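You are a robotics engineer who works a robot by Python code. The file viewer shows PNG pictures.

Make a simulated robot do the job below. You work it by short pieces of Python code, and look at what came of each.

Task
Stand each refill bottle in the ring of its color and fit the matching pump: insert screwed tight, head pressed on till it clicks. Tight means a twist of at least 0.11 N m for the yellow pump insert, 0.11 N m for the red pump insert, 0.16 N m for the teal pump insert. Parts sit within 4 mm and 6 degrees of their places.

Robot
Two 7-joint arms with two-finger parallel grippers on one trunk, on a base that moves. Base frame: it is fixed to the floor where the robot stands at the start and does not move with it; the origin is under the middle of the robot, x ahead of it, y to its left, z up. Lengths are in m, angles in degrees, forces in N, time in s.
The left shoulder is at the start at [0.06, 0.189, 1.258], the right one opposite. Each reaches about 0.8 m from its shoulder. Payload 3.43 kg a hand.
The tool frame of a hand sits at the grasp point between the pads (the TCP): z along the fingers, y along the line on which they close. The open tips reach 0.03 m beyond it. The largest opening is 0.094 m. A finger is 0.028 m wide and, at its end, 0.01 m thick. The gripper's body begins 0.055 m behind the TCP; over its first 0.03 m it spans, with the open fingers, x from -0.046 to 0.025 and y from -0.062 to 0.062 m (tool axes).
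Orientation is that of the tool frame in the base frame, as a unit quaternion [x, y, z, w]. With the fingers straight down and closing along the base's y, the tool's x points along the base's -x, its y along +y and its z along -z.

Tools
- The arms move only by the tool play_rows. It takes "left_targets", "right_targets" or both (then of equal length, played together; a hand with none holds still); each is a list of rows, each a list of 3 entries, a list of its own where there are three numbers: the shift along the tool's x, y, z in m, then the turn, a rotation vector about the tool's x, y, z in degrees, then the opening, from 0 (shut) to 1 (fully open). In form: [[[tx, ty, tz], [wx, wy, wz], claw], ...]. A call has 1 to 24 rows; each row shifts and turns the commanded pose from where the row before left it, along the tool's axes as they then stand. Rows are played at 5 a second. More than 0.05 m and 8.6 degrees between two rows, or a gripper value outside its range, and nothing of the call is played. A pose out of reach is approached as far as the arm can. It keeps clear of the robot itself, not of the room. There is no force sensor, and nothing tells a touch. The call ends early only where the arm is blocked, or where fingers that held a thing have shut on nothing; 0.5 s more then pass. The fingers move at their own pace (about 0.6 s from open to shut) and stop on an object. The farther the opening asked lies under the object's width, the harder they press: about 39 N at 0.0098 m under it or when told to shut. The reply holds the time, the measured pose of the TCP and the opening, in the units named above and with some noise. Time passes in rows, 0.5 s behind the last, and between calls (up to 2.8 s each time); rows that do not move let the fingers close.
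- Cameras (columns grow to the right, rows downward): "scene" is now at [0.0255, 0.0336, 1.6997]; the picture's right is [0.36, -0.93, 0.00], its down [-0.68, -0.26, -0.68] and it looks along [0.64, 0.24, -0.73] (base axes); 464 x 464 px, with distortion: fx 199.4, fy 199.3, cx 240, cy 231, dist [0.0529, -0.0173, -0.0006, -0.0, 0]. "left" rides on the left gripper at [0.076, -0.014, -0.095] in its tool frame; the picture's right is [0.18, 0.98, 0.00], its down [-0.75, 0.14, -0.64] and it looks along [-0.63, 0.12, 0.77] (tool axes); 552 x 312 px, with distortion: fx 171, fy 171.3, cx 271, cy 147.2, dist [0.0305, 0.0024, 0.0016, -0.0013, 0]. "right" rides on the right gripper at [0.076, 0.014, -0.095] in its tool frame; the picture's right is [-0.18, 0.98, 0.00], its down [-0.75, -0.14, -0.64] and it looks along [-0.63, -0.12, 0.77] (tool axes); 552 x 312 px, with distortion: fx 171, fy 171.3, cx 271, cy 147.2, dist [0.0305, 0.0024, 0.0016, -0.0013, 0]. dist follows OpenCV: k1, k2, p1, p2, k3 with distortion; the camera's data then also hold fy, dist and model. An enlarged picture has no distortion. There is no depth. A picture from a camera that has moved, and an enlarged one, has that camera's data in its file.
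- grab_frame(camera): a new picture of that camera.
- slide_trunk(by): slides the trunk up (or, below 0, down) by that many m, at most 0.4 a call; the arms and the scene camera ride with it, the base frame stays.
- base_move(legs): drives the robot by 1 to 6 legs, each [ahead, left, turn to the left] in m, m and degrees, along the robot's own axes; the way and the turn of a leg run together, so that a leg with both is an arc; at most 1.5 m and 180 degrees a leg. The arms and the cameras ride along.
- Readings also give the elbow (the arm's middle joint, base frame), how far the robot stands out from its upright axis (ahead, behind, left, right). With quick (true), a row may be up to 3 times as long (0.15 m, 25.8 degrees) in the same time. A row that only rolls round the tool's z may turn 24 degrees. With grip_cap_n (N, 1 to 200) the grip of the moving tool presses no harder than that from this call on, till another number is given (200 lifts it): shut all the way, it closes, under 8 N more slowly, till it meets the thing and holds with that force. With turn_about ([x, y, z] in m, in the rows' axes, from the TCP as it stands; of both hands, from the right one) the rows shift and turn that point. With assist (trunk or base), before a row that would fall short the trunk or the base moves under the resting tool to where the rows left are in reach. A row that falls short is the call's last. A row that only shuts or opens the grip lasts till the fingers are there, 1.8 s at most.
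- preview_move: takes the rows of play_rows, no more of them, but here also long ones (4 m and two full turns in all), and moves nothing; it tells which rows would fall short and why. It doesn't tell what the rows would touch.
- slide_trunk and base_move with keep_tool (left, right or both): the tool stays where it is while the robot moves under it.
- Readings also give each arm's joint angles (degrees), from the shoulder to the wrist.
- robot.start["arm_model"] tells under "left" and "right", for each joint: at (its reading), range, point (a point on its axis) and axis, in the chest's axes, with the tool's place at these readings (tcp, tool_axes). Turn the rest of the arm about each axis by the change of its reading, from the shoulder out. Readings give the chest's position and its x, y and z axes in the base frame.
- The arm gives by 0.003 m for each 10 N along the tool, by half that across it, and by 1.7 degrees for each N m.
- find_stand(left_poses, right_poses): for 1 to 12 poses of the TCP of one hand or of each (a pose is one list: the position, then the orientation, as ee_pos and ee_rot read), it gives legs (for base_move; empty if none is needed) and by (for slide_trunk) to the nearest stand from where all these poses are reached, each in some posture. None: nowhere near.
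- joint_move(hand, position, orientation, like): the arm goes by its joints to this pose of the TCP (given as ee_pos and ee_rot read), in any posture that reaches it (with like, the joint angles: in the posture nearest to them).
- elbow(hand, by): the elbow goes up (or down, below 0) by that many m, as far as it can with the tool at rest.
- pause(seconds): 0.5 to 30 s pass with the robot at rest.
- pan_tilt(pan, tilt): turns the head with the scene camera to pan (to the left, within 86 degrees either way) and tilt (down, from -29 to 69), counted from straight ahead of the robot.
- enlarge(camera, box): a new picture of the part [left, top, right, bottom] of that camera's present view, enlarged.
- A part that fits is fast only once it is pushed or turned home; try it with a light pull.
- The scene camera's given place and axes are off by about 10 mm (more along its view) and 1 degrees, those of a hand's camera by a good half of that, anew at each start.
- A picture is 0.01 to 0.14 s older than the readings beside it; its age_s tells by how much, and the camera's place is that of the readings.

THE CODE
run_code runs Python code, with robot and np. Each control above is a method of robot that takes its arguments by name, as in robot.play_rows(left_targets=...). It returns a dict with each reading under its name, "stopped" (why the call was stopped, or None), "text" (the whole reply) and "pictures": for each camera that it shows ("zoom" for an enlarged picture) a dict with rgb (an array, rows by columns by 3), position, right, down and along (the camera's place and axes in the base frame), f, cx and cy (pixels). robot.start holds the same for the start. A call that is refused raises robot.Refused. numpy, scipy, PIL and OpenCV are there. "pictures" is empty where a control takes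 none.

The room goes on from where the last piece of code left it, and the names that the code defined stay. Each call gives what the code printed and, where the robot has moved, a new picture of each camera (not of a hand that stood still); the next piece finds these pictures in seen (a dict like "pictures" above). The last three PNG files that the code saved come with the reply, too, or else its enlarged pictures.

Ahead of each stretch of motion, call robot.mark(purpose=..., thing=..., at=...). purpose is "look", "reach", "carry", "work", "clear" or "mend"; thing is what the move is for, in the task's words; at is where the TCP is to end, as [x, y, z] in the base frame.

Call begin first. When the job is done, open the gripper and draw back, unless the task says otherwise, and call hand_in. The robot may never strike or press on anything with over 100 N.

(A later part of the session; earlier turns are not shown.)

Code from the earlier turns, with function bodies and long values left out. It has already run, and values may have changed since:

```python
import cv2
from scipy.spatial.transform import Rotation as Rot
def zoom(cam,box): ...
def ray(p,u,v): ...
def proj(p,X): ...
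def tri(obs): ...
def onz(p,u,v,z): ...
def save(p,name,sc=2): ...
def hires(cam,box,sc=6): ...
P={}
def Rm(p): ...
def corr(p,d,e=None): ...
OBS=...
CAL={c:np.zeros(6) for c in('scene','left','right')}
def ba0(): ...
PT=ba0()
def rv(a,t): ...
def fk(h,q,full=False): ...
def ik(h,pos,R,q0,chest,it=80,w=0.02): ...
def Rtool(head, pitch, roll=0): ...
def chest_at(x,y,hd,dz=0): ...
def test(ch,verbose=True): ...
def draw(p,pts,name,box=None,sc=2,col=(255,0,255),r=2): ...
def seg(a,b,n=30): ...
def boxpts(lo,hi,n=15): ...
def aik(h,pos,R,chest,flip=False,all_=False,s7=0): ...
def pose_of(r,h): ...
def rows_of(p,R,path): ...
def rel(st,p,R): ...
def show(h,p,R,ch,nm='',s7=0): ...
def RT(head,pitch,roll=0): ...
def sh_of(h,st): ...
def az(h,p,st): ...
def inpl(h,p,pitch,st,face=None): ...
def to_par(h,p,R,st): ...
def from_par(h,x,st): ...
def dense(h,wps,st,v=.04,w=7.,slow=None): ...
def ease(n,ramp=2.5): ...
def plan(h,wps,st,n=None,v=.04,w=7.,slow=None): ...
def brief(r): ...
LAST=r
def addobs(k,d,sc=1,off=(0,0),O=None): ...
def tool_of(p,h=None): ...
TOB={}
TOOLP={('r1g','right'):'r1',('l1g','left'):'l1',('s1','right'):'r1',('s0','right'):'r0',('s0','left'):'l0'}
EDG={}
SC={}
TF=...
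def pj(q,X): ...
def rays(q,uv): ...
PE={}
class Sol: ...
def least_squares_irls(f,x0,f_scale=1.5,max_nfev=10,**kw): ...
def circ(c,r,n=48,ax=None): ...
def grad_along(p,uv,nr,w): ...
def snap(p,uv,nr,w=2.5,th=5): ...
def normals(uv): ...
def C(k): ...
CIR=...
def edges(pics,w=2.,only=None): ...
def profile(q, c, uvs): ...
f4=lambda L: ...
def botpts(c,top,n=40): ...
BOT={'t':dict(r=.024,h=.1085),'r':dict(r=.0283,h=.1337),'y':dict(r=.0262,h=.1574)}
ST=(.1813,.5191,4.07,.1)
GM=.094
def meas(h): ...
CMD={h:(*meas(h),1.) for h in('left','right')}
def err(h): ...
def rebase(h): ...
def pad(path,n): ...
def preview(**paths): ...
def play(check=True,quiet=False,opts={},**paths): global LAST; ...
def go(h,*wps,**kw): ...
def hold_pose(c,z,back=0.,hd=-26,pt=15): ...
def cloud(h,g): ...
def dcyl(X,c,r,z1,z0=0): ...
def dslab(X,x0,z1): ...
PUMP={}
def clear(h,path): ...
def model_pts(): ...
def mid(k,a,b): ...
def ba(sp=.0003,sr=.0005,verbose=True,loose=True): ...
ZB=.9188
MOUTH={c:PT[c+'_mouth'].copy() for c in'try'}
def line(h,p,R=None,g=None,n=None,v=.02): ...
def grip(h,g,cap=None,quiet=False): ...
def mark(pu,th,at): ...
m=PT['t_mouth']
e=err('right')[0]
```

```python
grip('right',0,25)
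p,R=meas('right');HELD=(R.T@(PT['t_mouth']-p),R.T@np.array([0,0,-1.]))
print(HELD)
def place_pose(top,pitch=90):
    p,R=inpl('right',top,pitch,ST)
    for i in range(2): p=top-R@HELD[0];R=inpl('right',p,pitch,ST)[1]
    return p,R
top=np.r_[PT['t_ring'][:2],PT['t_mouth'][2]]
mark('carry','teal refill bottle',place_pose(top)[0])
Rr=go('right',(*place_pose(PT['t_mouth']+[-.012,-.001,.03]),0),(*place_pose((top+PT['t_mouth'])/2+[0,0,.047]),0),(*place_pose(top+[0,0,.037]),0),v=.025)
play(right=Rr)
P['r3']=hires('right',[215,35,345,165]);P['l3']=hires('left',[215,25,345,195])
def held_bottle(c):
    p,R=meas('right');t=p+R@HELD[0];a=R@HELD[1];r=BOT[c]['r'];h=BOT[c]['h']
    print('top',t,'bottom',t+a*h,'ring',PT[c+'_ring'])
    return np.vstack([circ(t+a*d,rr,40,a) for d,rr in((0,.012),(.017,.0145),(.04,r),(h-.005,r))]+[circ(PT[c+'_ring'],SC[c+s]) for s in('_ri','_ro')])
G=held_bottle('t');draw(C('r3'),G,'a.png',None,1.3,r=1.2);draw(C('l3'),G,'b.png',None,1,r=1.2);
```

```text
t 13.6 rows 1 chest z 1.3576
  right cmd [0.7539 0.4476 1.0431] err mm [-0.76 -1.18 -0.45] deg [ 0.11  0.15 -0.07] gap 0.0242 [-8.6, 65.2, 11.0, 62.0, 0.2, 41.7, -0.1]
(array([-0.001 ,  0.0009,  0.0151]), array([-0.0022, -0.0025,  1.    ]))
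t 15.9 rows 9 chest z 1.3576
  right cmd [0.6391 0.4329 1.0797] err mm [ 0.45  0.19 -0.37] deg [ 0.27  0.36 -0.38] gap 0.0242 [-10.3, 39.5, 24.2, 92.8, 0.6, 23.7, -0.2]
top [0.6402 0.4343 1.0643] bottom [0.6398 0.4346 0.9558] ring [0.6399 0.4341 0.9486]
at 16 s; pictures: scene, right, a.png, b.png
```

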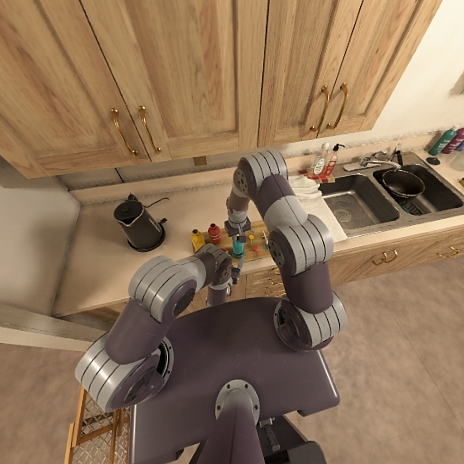

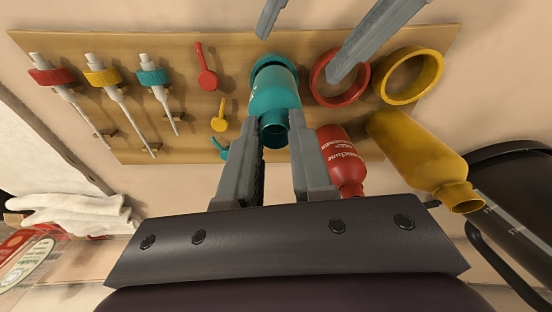

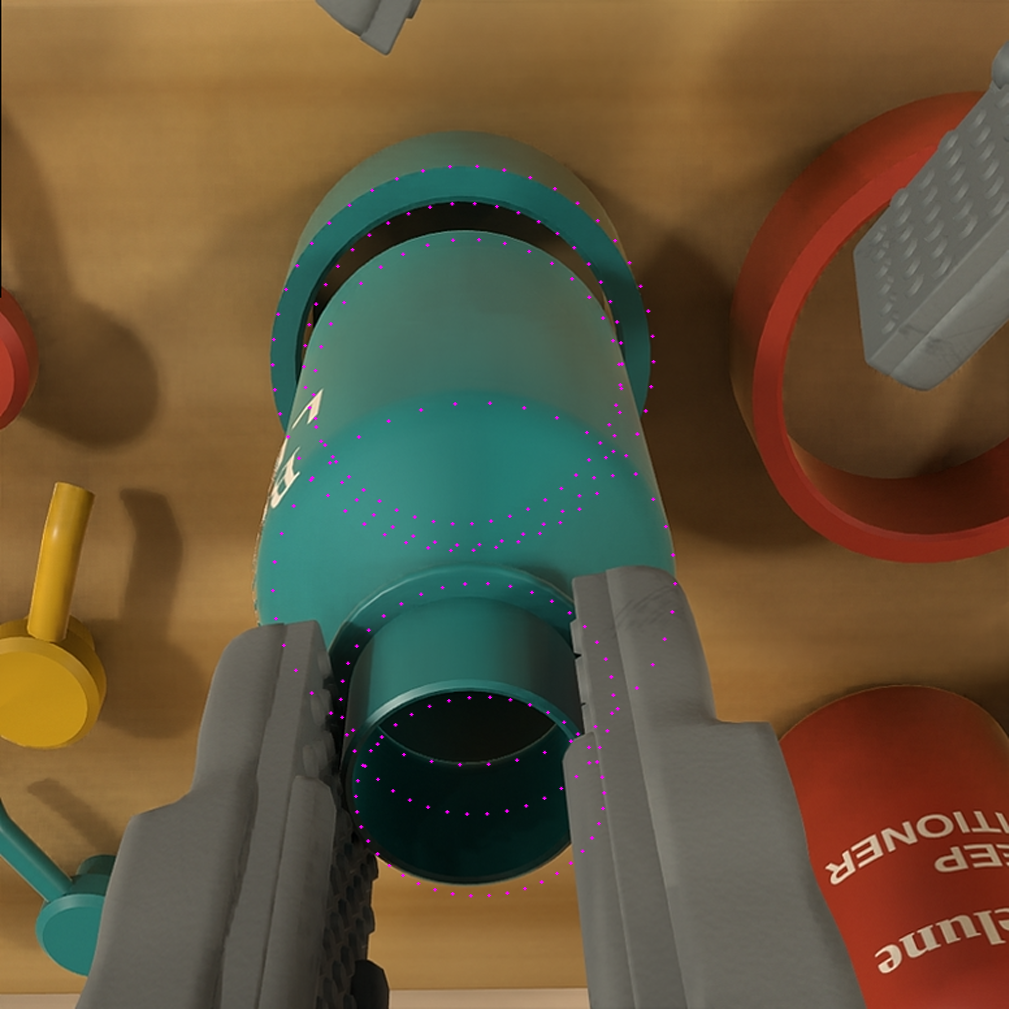

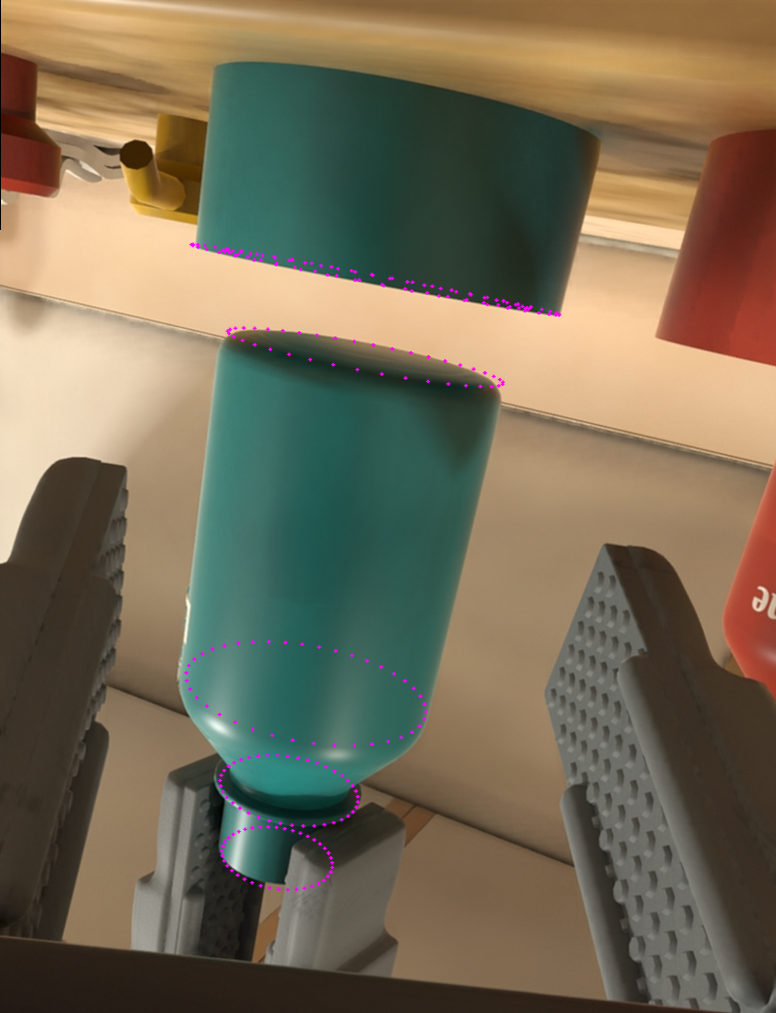

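```python
print(P['l2']['position'],P['l3']['position'],Rot.from_matrix(Rm(P['l3'])@Rm(P['l2']).T).as_rotvec(degrees=True))
def resamp(a,b):
    k=b['f']/a['f'];M=np.array([[k,0,b['cx']-k*a['cx']],[0,k,b['cy']-k*a['cy']]]);return cv2.warpAffine(a['rgb'],M,b['rgb'].shape[1::-1],flags=cv2.INTER_CUBIC)
def shift(a,b,box):
    l,t,r,bb=box;A=cv2.cvtColor(resamp(a,b),cv2.COLOR_RGB2GRAY).astype(np.float32)[t:bb,l:r];B=cv2.cvtColor(b['rgb'],cv2.COLOR_RGB2GRAY).astype(np.float32)[t:bb,l:r]
    return cv2.findTransformECC(A,B,np.eye(2,3,dtype=np.float32),cv2.MOTION_TRANSLATION)[1][:,2]
print(shift(P['l2'],P['l3'],[20,30,760,290]))
print(robot.grab_frame(camera='left')['text'],LAST['left_ee_pos'],meas('left')[0],LAST['right_ee_pos'],meas('right')[0],LAST['left_joint angles'],LAST['chest position'],LAST['robot x, y, heading'],seen['scene']['position'])
```

```text
[0.467  0.5023 0.9471] [0.4672 0.5024 0.9469] [0.0079 0.0015 0.0088]
[-0.8704  1.3802]
taken [0.5733, 0.4668, 0.9965] [0.5738 0.4664 0.9961] [0.639, 0.4328, 1.079] [0.6395 0.4331 1.0793] [-47.6, 60.8, 61.0, 70.7, 17.1, -87.1, 3.7] [0.1815, 0.5184, 1.3576] [0.1767, 0.5222, 4.3] [0.2008 0.4997 1.7859]
at 16 s; pictures: none, as the robot has not moved
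```

```python
P['r3i']=hires('right',[15,35,245,170],5)
PROF=dict(rs=.004,s1=.011,rb=.0075,s2=.020,rc=.017,s3=.037,rp=.0075,s4=.054,rt=.0029)
INS={c:dict(a=PT[c+'_stem']-[.0005,0,0],d=(PT[c+'_tip']-PT[c+'_stem'])/np.linalg.norm(PT[c+'_tip']-PT[c+'_stem']),L=np.linalg.norm(PT[c+'_tip']-PT[c+'_stem'])+.001) for c in'try'}
def sil(q,a,d,s0,s1,r,n):
    o=q['position']-a;w=o-(o@d)*d;D=np.linalg.norm(w);w/=D;u=np.cross(d,w);ca=r/D;sa=np.sqrt(max(1-ca*ca,0));s=np.linspace(s0,s1,n)[:,None]
    X=np.vstack([a+s*d+r*(ca*w+sg*sa*u) for sg in(1,-1)]);return X,np.tile(d,(len(X),1))
def arc(q,a,d,s,r,a0,a1,n):
    o=q['position']-a;w=o-(o@d)*d;w/=np.linalg.norm(w);u=np.cross(d,w);t=np.radians(np.linspace(a0,a1,n))[:,None]
    return a+s*d+r*(np.cos(t)*w+np.sin(t)*u),-np.sin(t)*w+np.cos(t)*u
def ins_curves(q,a,d,L,F,parts='all'):
    o=[sil(q,a,d,.002,F['s1']-.004,F['rs'],3),sil(q,a,d,F['s1']+.002,F['s2']-.002,F['rb'],3),sil(q,a,d,F['s2']+.003,F['s3']-.002,F['rc'],5),
       arc(q,a,d,F['s2'],F['rb'],-70,70,6),arc(q,a,d,F['s3'],F['rc'],-70,70,10),arc(q,a,d,0,F['rs']-.0006,140,220,3),arc(q,a,d,F['s1'],F['rb'],100,125,2),arc(q,a,d,F['s1'],F['rb'],235,260,2)]
    if parts=='all': o+=[sil(q,a,d,F['s3']+.011,F['s4']-.001,F['rp'],3),sil(q,a,d,.067,L-.004,F['rt'],14)]
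    return np.vstack([x[0] for x in o]),np.vstack([x[1] for x in o])
def uvn(q,X,T):
    uv=pj(q,X);t=pj(q,X+1e-4*T)-uv;t/=np.linalg.norm(t,axis=1)[:,None];return uv,np.c_[t[:,1],-t[:,0]]
def fit_curves(model,x0,sig,ws=(5,3,2,2),th=3):
    # model(x) -> list of (picture, points, tangents)
    x=np.array(x0,float)
    for w in ws:
        E=[]
        for q,X,T in model(x):
            uv,nr=uvn(q,X,T);e,ok=snap(q,uv,nr,w,th);E.append((e,nr,ok))
        f=lambda x:np.concatenate([((pj(q,X)-e)*nr).sum(1)[ok] for (q,X,T),(e,nr,ok) in zip(model(x),E)]+[(x-x0)/sig])
        s=least_squares_irls(f,x,f_scale=.6,max_nfev=5);x=s.x
    print('fit n',len(s.fun),'median px',np.round(np.median(np.abs(s.fun)),2));return x,np.sqrt(np.diag(np.linalg.inv(s.jac.T@s.jac)))
def unit(v): v=np.array(v,float);return v/np.linalg.norm(v)
QC={k:C(k) for k in('r1','r3i','l2','s0','s1','l1')}
VIS={'t':['r1','r3i','l2','s0','s1','l1'],'y':['r1','r3i','l2','s0','s1'],'r':['r1','r3i','l2','s0']}
pk=[k for k in PROF if k!='s4']
def model(x):
    F=dict(PROF);F.update(zip(pk,x[15:]));o=[]
    for i,c in enumerate('try'):
        for k in VIS[c]: o.append((QC[k],*ins_curves(QC[k],x[5*i:5*i+3],unit([1,*x[5*i+3:5*i+5]]),INS[c]['L'],F,'top' if k=='l2' else 'all')))
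    return o
x0=np.concatenate([np.r_[INS[c]['a'],INS[c]['d'][1:]/INS[c]['d'][0]] for c in'try']+[[PROF[k] for k in pk]])
x,sd=fit_curves(model,x0,np.r_[[.003,.003,.003,.05,.05]*3,[.002]*len(pk)])
PROF.update(zip(pk,x[15:]));print({k:round(v,4) for k,v in PROF.items()})
for i,c in enumerate('try'):
    INS[c].update(a=x[5*i:5*i+3],d=unit([1,*x[5*i+3:5*i+5]]));print(c,INS[c],np.degrees(x[5*i+3:5*i+5]))
for k,nm,bx,s_ in(('r3i','a.png',None,1.3),('l2','b.png',[90,30,660,230],2.7)):
    draw(QC[k],np.vstack([X for q,X,T in model(x) if q is QC[k]]+[INS[c]['a']+INS[c]['L']*INS[c]['d'] for c in'try']+[circ(PT[c+'_head'],.0129,24) for c in'try']),nm,bx,s_,r=1.5)
```

```text
fit n 873 median px 0.26
{'rs': np.float64(0.004), 's1': np.float64(0.0107), 'rb': np.float64(0.007), 's2': np.float64(0.0193), 'rc': np.float64(0.0155), 's3': np.float64(0.0382), 'rp': np.float64(0.0067), 's4': 0.054, 'rt': np.float64(0.0025)}
t {'a': array([0.6192, 0.2772, 0.9386]), 'd': array([0.9962, 0.0771, 0.0397]), 'L': np.float64(0.11402484357098487)} [4.4323 2.2816]
r {'a': array([0.6287, 0.1584, 0.939 ]), 'd': array([0.9971, 0.0694, 0.0306]), 'L': np.float64(0.1392723298763129)} [3.9858 1.7556]
y {'a': array([0.6241, 0.2177, 0.9403]), 'd': array([0.9972, 0.0749, 0.0004]), 'L': np.float64(0.16425467635825647)} [4.3049 0.0214]
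at 16 s; pictures: a.png, b.png
```

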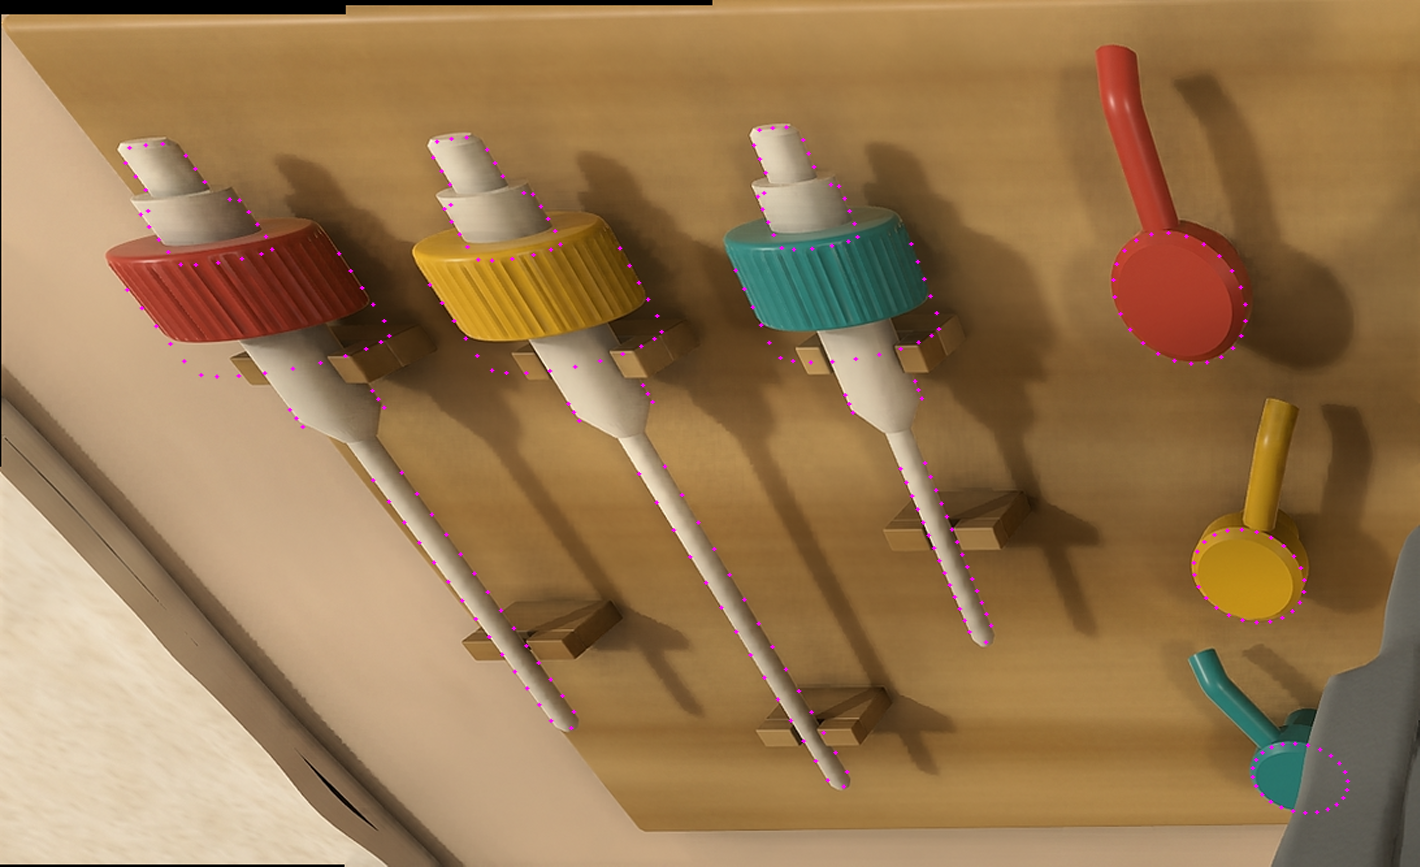

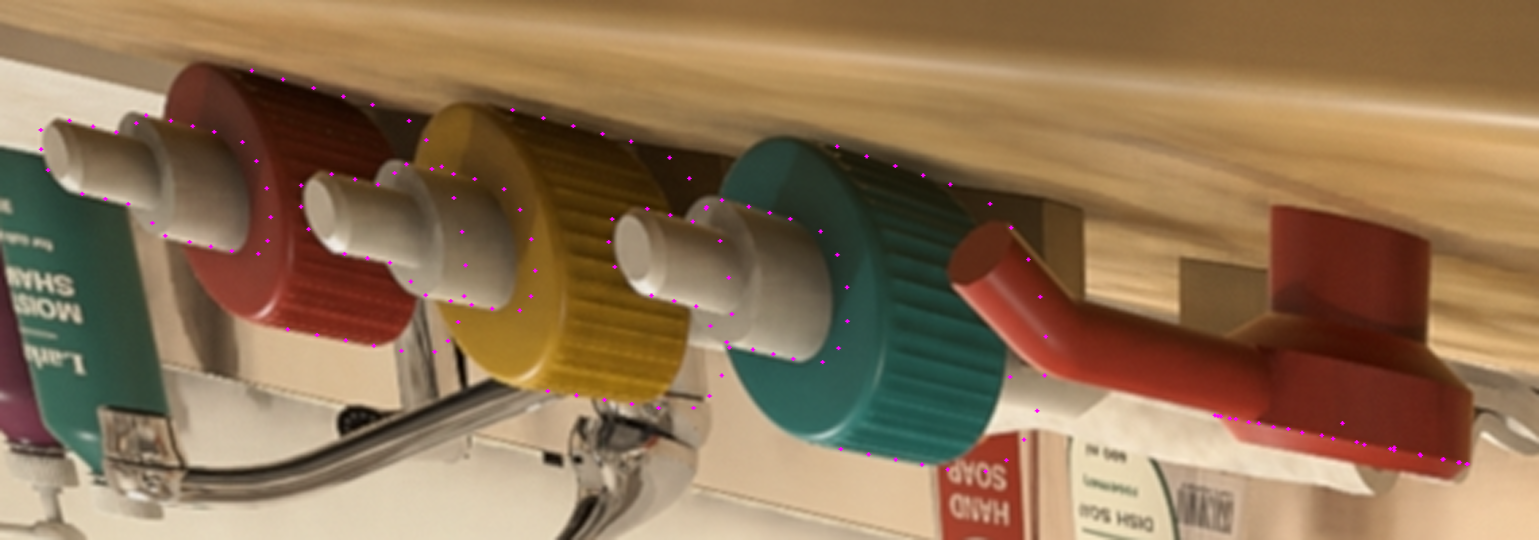

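```python
PROF.update(s1=.0095,s2=.0168,s3=.0328,s4=.051)
x0=np.concatenate([np.r_[INS[c]['a'],INS[c]['d'][1:]/INS[c]['d'][0]] for c in'try']+[[PROF[k] for k in pk]])
x,sd=fit_curves(model,x0,np.r_[[.003,.003,.003,.05,.05]*3,[.002]*len(pk)])
PROF.update(zip(pk,x[15:]));print({k:round(float(v),4) for k,v in PROF.items()})
for i,c in enumerate('try'):
    INS[c].update(a=x[5*i:5*i+3],d=unit([1,*x[5*i+3:5*i+5]]));print(c,INS[c],np.degrees(x[5*i+3:5*i+5]))
draw(QC['r3i'],np.vstack([X for q,X,T in model(x) if q is QC['r3i']]),'a.png',[60,60,800,400],2,r=1.5)
p,R,g=CMD['right']
play(right=line('right',p+[.0003,.0003,-.0365],v=.012))
```

```text
fit n 993 median px 0.25
{'rs': 0.004, 's1': 0.0092, 'rb': 0.007, 's2': 0.0169, 'rc': 0.0155, 's3': 0.0321, 'rp': 0.0068, 's4': 0.051, 'rt': 0.0025}
t {'a': array([0.6193, 0.2772, 0.9387]), 'd': array([0.9963, 0.0768, 0.0397]), 'L': np.float64(0.11402484357098487)} [4.4152 2.281 ]
r {'a': array([0.6287, 0.1583, 0.939 ]), 'd': array([0.9971, 0.0697, 0.0308]), 'L': np.float64(0.1392723298763129)} [4.004  1.7682]
y {'a': array([0.624 , 0.2177, 0.9402]), 'd': array([0.9972, 0.0751, 0.0012]), 'L': np.float64(0.16425467635825647)} [4.3129 0.069 ]
t 17.1 rows 5 chest z 1.3576
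  right cmd [0.6394 0.4332 1.0432] err mm [-0.44  1.25 -0.22] deg [-0.03  0.09  0.17] gap 0.0242 [-10.6, 44.8, 25.5, 89.6, -0.2, 20.2, 0.4]
at 17 s; pictures: scene, right, a.png
```

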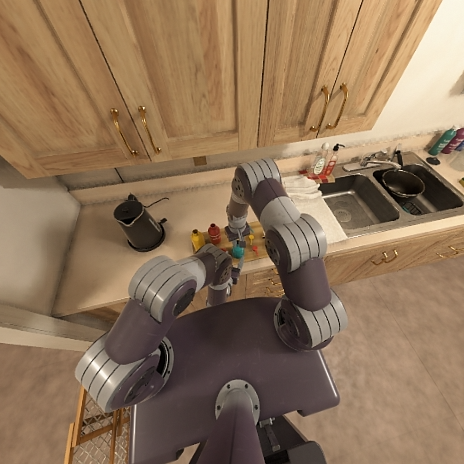

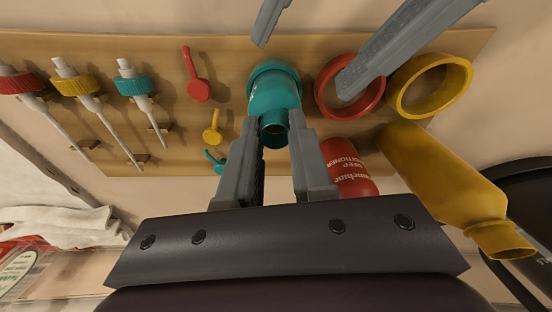

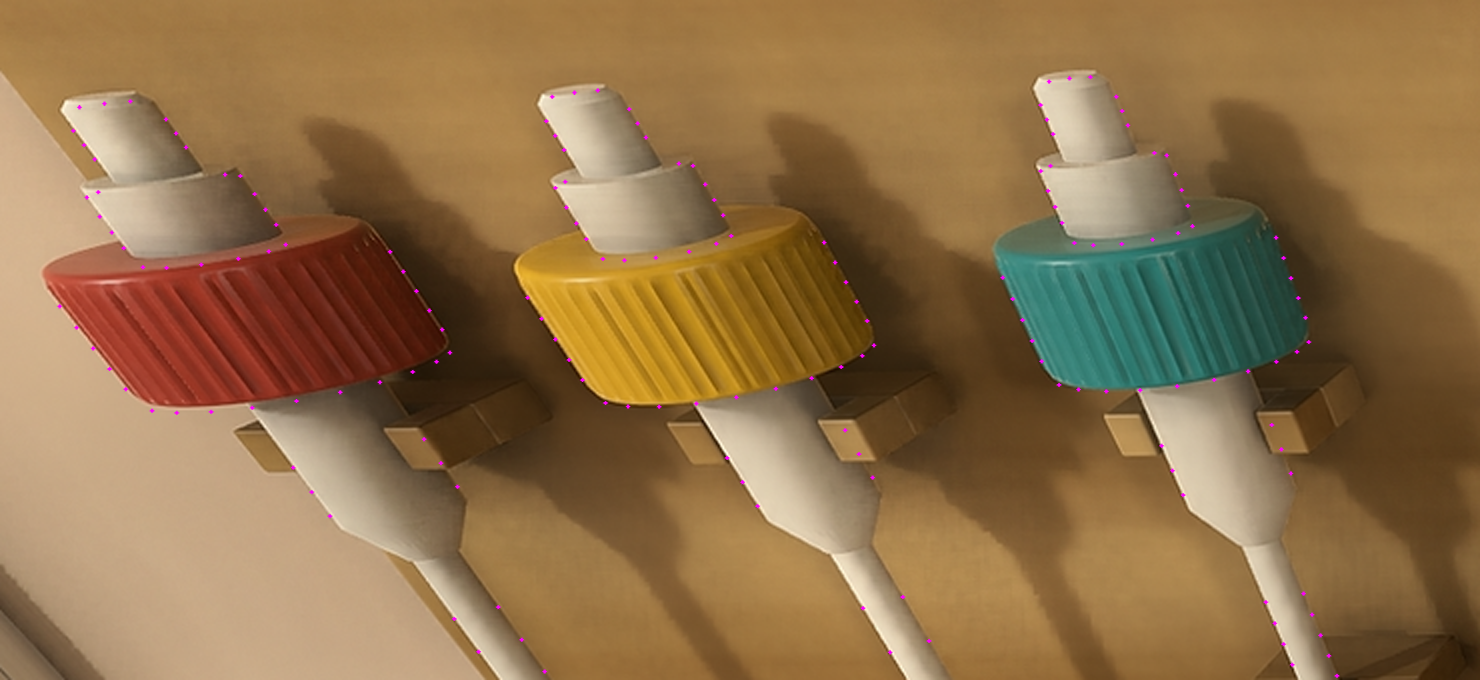

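```python
q=C('l2');a,b=PT['bFR'],PT['bFL'];n=np.cross(b-a,[0,0,1.])
for uv in((800,11),(1100,29),(1500,53)):
    o,d=ray(q,*uv);print(o+d*((a-o)@n)/(d@n))
MOUTH['t']=np.r_[PT['t_ring'][:2],PT['t_mouth'][2]]
def ins_pose(c,back=0,up=0,pitch=None):
    I=INS[c];d=I['d'];R=RT(np.degrees(np.arctan2(d[1],d[0])),-np.degrees(np.arcsin(d[2])) if pitch is None else pitch)
    return I['a']+.0245*d-(.0228+back)*R[:,2]+[0,0,up],R
g=.047/GM;p,R,_=CMD['right']
Rr=[(p,R,g)]+plan('right',[(p,R,g),(*inpl('right',p+[-.001,-.003,.03],90,ST),g),(*inpl('right',[.61,.33,1.06],55,ST),g),(*ins_pose('t',.036,.04,14),g),(*ins_pose('t',.028,.004),g)],ST,w=8.3)
print(len(Rr));clear('right',Rr[5:]);clear('right',[(*ins_pose('t'),g)])
L=[CMD['left']]*5+line('left',*hold_pose(PT['t_ring'],.974),n=9);clear('left',L)
print(preview(left=L,right=Rr+[(*ins_pose('t'),g)]))
for x in Rr[::3]: show('right',x[0],x[1],chest_at(*ST))
```

```text
[0.5887 0.4373 0.9118]
[0.5849 0.4853 0.9119]
[0.5813 0.5305 0.912 ]
20
right {'counter': (0.0181, 14, 'finger'), 'board': (0.0074, 14, 'finger'), 'tbot': (0.0146, 0, 'finger')}
right {'counter': (0.0027, 0, 'body'), 'board': (0.0032, 0, 'finger')}
left {'counter': (0.0123, 13, 'body'), 'tring': (0.0087, 13, 'finger'), 'tbot': (0.009, 12, 'finger'), 'rring': (0.0125, 12, 'finger')}
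every row is in reach
         [-10.  49.  18.  95.  -0.  18.  -0.] m 37 phi (136, 163)
         [-9. 41. 21. 98. -0. 19. -0.] m 36 phi (136, 162)
         [ -1.  27.  42. 104.   0. -14.   0.] m 43 phi (154, 181)
         [  7.  29.  53. 109.  -1. -52.  -0.] m 38 phi (174, 204)
         [ 22.  45.  61.  99. -18. -83.   6.] m 32 phi (190, 220)
         [ 33.  59.  76.  66. -33. -95.  12.] m 19 phi (194, 222)
         [  33.   84.   78.   29.  -34. -101.    7.] m 14 phi (182, 208)
at 17 s; pictures: scene
```

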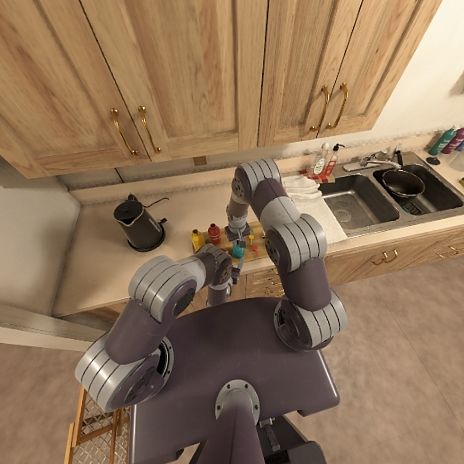

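```python
ZC=.911
def clear(h,path):
    best={}
    for i,(p,R,g) in enumerate(path):
        X,nf=cloud(h,g);X=X@R.T+p
        d={'counter':dslab(X,.5465,ZC),'board':dslab(X,.586,ZB),'cupb':np.maximum(.84-X[:,0],1.34-X[:,2])}
        for c in'try':
            d[c+'ring']=dcyl(X,PT[c+'_ring'],SC[c+'_ro'],ZB+.03);m=MOUTH[c]
            d[c+'bot']=np.minimum(dcyl(X,m,BOT[c]['r'],m[2]-.03),dcyl(X,m,.0122,m[2]))
            if c in PUMP: d[c+'pump']=np.minimum(dcyl(X,m,.0155,m[2]+.038),dcyl(X,m+.03*rv([0,0,1],PUMP[c])[:,0],.014,m[2]+.036,m[2]+.022))
            else: d[c+'head']=np.minimum(dcyl(X,PT[c+'_head'],.013,.9455),dcyl(X,PT[c+'_spout'],.005,.943))
        for k,v in d.items():
            if v.min()<best.get(k,(9,))[0]: best[k]=(round(float(v.min()),4),i,'finger' if v.argmin()<nf else 'body')
    print(h,{k:v for k,v in best.items() if v[0]<.025})
g=.047/GM;p,R,_=CMD['right']
mark('clear','teal refill bottle',p);grip('right',g,quiet=True)
Rr=go('right',(*inpl('right',p+[-.001,-.003,.03],90,ST),g),(*inpl('right',[.61,.33,1.06],55,ST),g),(*ins_pose('t',.036,.04,14),g),(*ins_pose('t',.028,.005,-.5),g),w=8.3)
L=[CMD['left']]*5+line('left',*hold_pose(PT['t_ring'],.974),n=10)
mark('reach','teal pump insert',ins_pose('t')[0])
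play(left=L,right=Rr)
```

```text
t 22.3 rows 19 chest z 1.3563
  left cmd [0.6294 0.4392 0.9771] err mm [ 0.8  -0.17 -0.67] deg [ 0.04 -0.06  0.17] gap 0.0651 [-43.5, 68.3, 52.6, 61.1, 13.5, -77.1, 0.4]
  right cmd [0.5931 0.2752 0.9442] err mm [0.98 0.15 1.48] deg [0.14 0.09 0.16] gap 0.0469 [32.6, 82.1, 76.3, 35.2, -33.9, -101.8, -7.4]
at 22 s; pictures: scene, right, left
```

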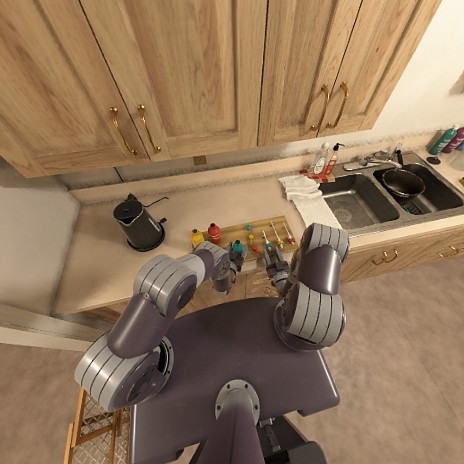

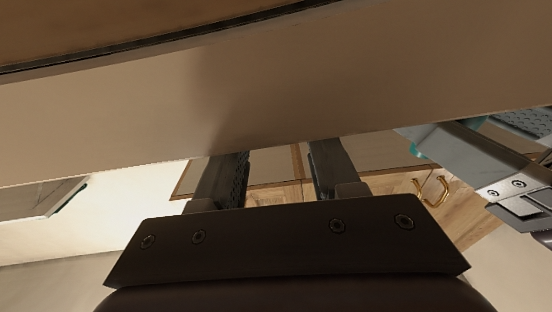

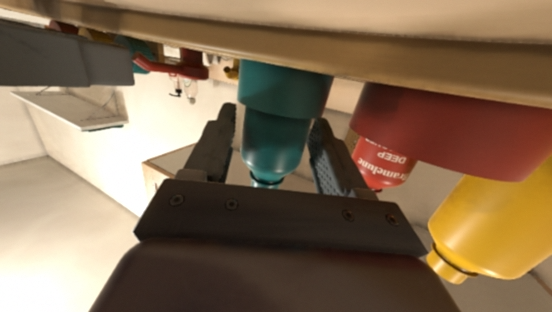

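```python
P['s4']=hires('scene',[215,215,300,292])
def ins_pts(a,d,L,n=20):
    F=PROF;return np.vstack([circ(a+s*d,r,n,d) for s,r in((0,F['rs']),(F['s2'],F['rc']),(F['s3'],F['rc']))]+[seg(a+.06*d,a+L*d,12)])
I=INS['t'];p,R=meas('right')
G=np.vstack([ins_pts(I['a'],I['d'],I['L']),circ(MOUTH['t'],.012,24)]+[p+R@(np.array([sx*.0135,sy*.0238,.0292])) for sx in(1,-1) for sy in(1,-1)])
draw(C('s4'),G,'a.png',None,2.5,r=1.2)
q=corr(seen['right'],CAL['right']);print(q['position'],[onz(q,*uv,.911) for uv in((100,172),(280,145),(380,131))])
```

```text
[0.5059 0.2807 0.8687] [array([0.5627, 0.2018, 0.911 ]), array([0.5573, 0.2798, 0.911 ]), array([0.5544, 0.3159, 0.911 ])]
at 22 s; pictures: a.png
```

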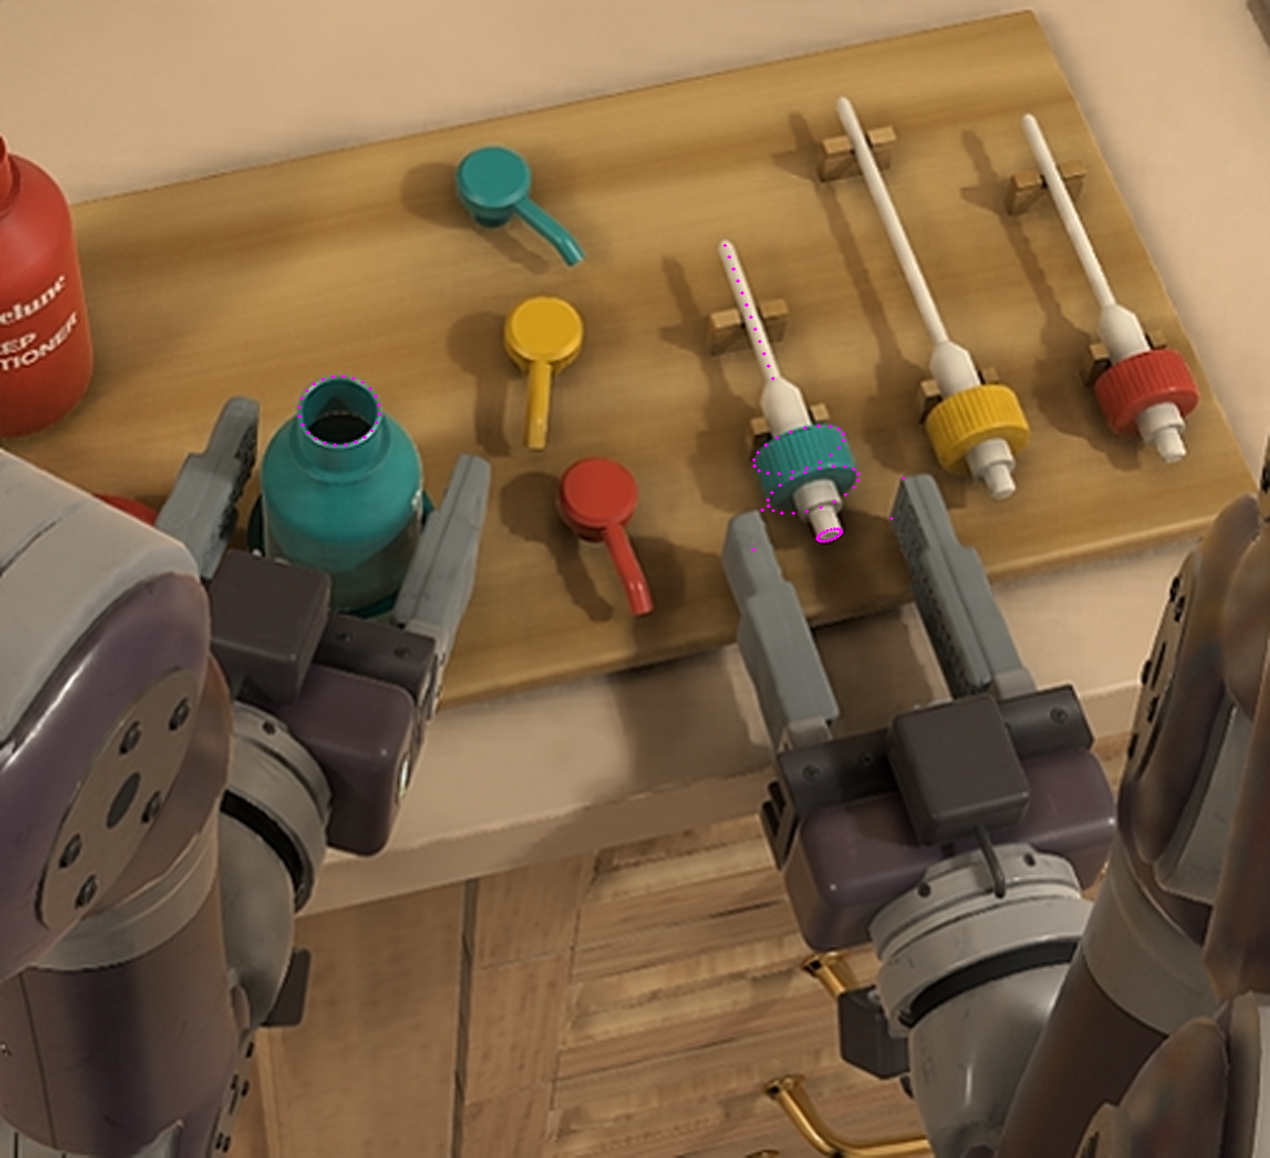

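```python
p,R=ins_pose('t',0,0,-.5)
play(right=line('right',p-[.0006,0,.0006],R,n=4),left=line('left',CMD['left'][0],g=0,n=4),opts=dict(grip_cap_n=28))
print((meas('right')[0]-p)*1000)
if np.abs(meas('right')[0]-p).max()<.002: grip('right',0,16)
P['s5']=hires('scene',[215,215,292,292])
draw(C('s5'),np.vstack([ins_pts(I['a'],I['d'],I['L']),circ(MOUTH['t'],.012,24)]),'a.png',None,2.5,r=1.2);
```

```text
t 23.7 rows 4 chest z 1.3563
  right cmd [0.6204 0.2774 0.9388] err mm [0.45 0.82 1.74] deg [0.05 0.15 0.16] gap 0.0469 [27.9, 84.1, 72.3, 33.5, -28.8, -99.1, -4.6]
  left cmd [0.6294 0.4392 0.9771] err mm [0.44 0.27 2.12] deg [ 0.07  0.21 -0.28] gap 0.0492 [-43.1, 67.8, 52.9, 61.6, 12.6, -77.1, 0.5]
[-0.1548  0.822   1.1436]
t 25.2 rows 1 chest z 1.3563
  right cmd [0.6204 0.2774 0.9388] err mm [0.19 1.2  1.43] deg [-0.11  0.11  0.13] gap 0.03 [27.8, 84.2, 72.2, 33.4, -28.7, -99.2, -4.8]
at 25 s; pictures: scene, right, left, a.png
```

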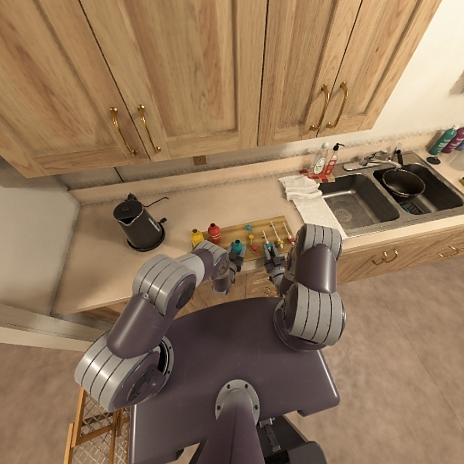

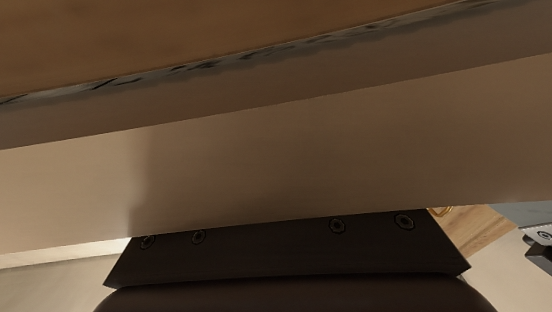

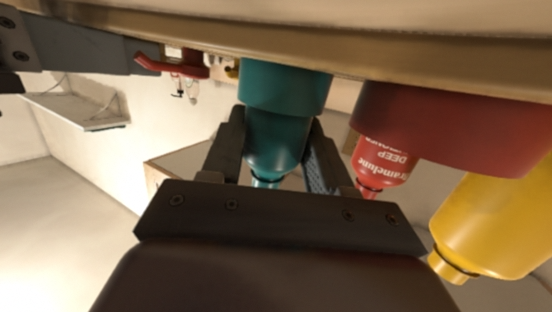

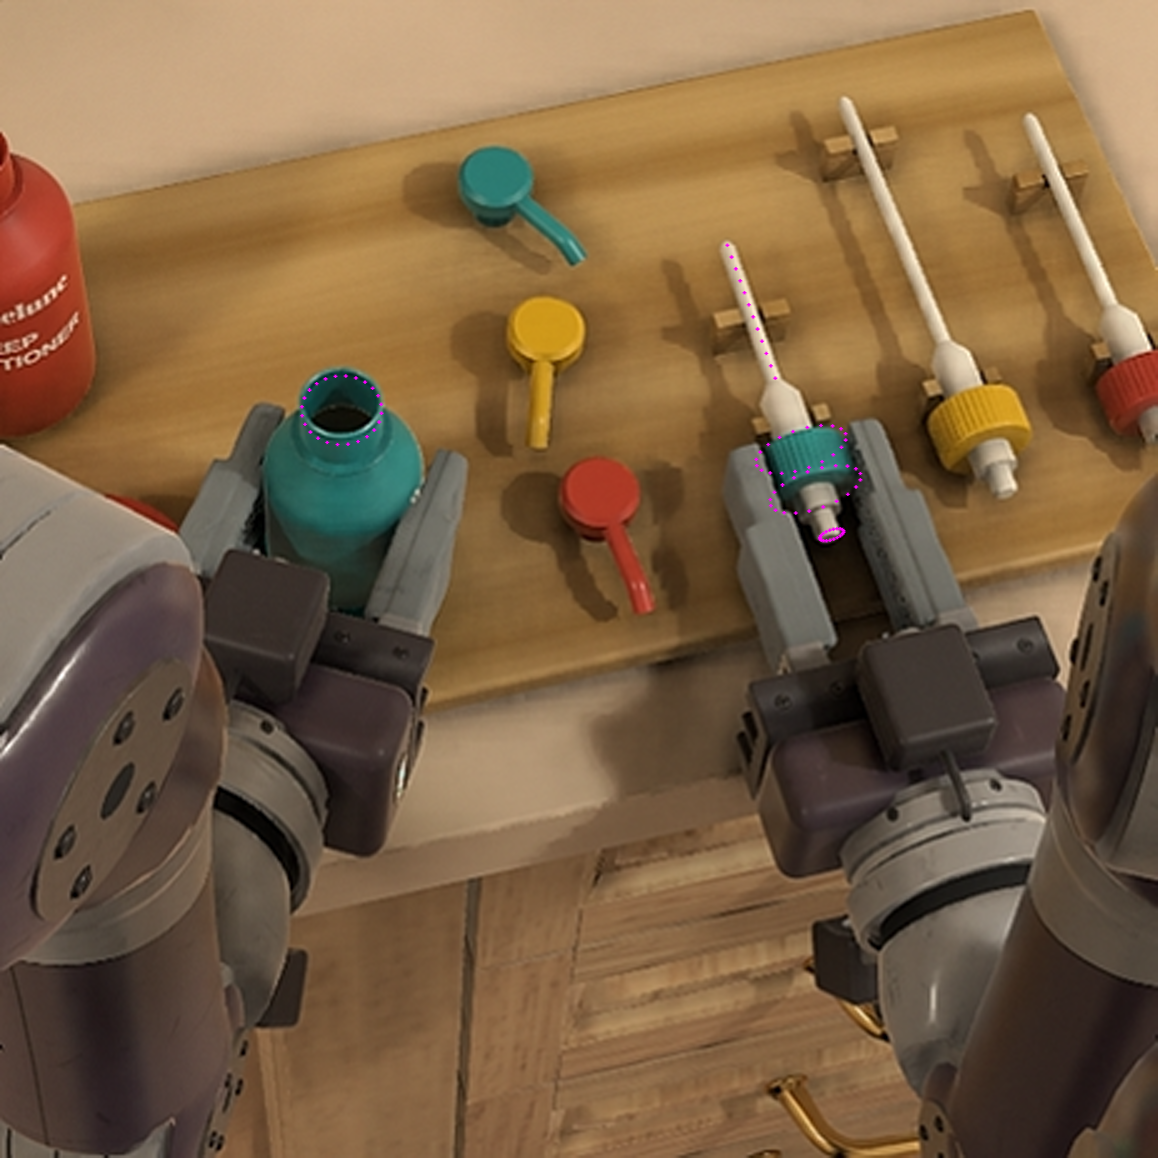

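```python
def planq(h,wps,v=.04,w=10.,slow=None,n=None):
    f,L=dense(h,[CMD[h]]+list(wps),ST,v,w,slow);N=n or int(np.ceil(L+2.5))
    return [(*from_par(h,x,ST),float(np.clip(x[6],0,1))) for x in f(ease(N)*L)]
def stepmax(h,path):
    rr=rows_of(*CMD[h][:2],path);return len(rr),max(np.linalg.norm(r[0]) for r in rr),max(np.linalg.norm(r[1]) for r in rr)
def ipl(p,pitch,roll=0,h='right'): return np.array(p,float),RT(az(h,p,ST),pitch,roll)
def align(d):  # rotation that takes d (tool axes) to the tool's z
    c=np.cross(d,[0,0,1.]);return Rot.from_rotvec(c/max(np.linalg.norm(c),1e-9)*np.arccos(np.clip(d[2],-1,1))).as_matrix()
def held_pose(top,roll,axis=(0,0,-1.)):
    # pose of the TCP that puts the held point at top and the held axis along axis
    ax=unit(axis);c=np.cross([0,0,-1.],ax)
    R=Rot.from_rotvec(c).as_matrix()@RT(az('right',top,ST),90,roll)@align(HELD[1]);return np.array(top)-R@HELD[0],R
p,R=meas('right');I=INS['t'];HELD=(R.T@(I['a']-p),R.T@I['d']);HELD[0][1]=0;HELD[1][1]=0;print(HELD)
p,R,_=CMD['right'];top=MOUTH['t']+[0,0,I['L']+.01]
Rr=planq('right',[(p+[-.002,0,.03],R,0),(*ipl([.615,.305,1.07],32,-45),0),(*ipl([.63,.395,1.155],76,-128),0),(*held_pose(top,-158),0)])
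print(stepmax('right',Rr));clear('right',Rr)
print(np.array([x[0]+x[1]@(HELD[0]+HELD[1]*I['L']) for x in Rr])[::2])
mark('carry','teal pump insert',MOUTH['t']+[0,0,.025])
play(right=Rr,opts=dict(quick=True))
P['r6']=hires('right',[225,30,325,175]);P['s6']=hires('scene',[200,185,277,275])
def held_ins(c):
    p,R=meas('right');return p+R@HELD[0],R@HELD[1],INS[c]['L']
G=np.vstack([ins_pts(*held_ins('t')),circ(MOUTH['t'],.012,24)])
draw(C('r6'),G,'a.png',None,1.4,r=1.2);draw(C('s6'),G,'b.png',None,2,r=1.2);print(err('left'))
```

```text
(array([ 0.0016,  0.    , -0.0014]), array([-0.033 ,  0.    ,  0.9995]))
(23, np.float64(0.023177647824729395), np.float64(11.669207934677713))
right {'counter': (0.009, 0, 'body'), 'board': (0.0126, 0, 'finger')}
[[0.732  0.2861 0.9507]
 [0.7298 0.2857 0.9929]
 [0.7269 0.2856 1.0092]
 [0.7183 0.2906 1.01  ]
 [0.7079 0.3041 1.0139]
 [0.6976 0.323  1.0228]
 [0.6866 0.3443 1.0328]
 [0.675  0.3662 1.0414]
 [0.6633 0.3873 1.046 ]
 [0.6519 0.4069 1.0444]
 [0.6429 0.4263 1.0403]
 [0.6399 0.4341 1.0376]]
t 30.3 rows 23 chest z 1.3621
  right cmd [0.6383 0.4343 1.1502] err mm [0.44 0.72 0.33] deg [ 0.12 -0.16  0.02] gap 0.03 [-11.1, 22.0, 36.3, 88.2, -1.4, 31.4, -156.0]
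(array([0.4099, 0.4862, 1.99  ]), array([ 0.0174,  0.1901, -0.2939]))
at 30 s; pictures: scene, right, a.png, b.png
```

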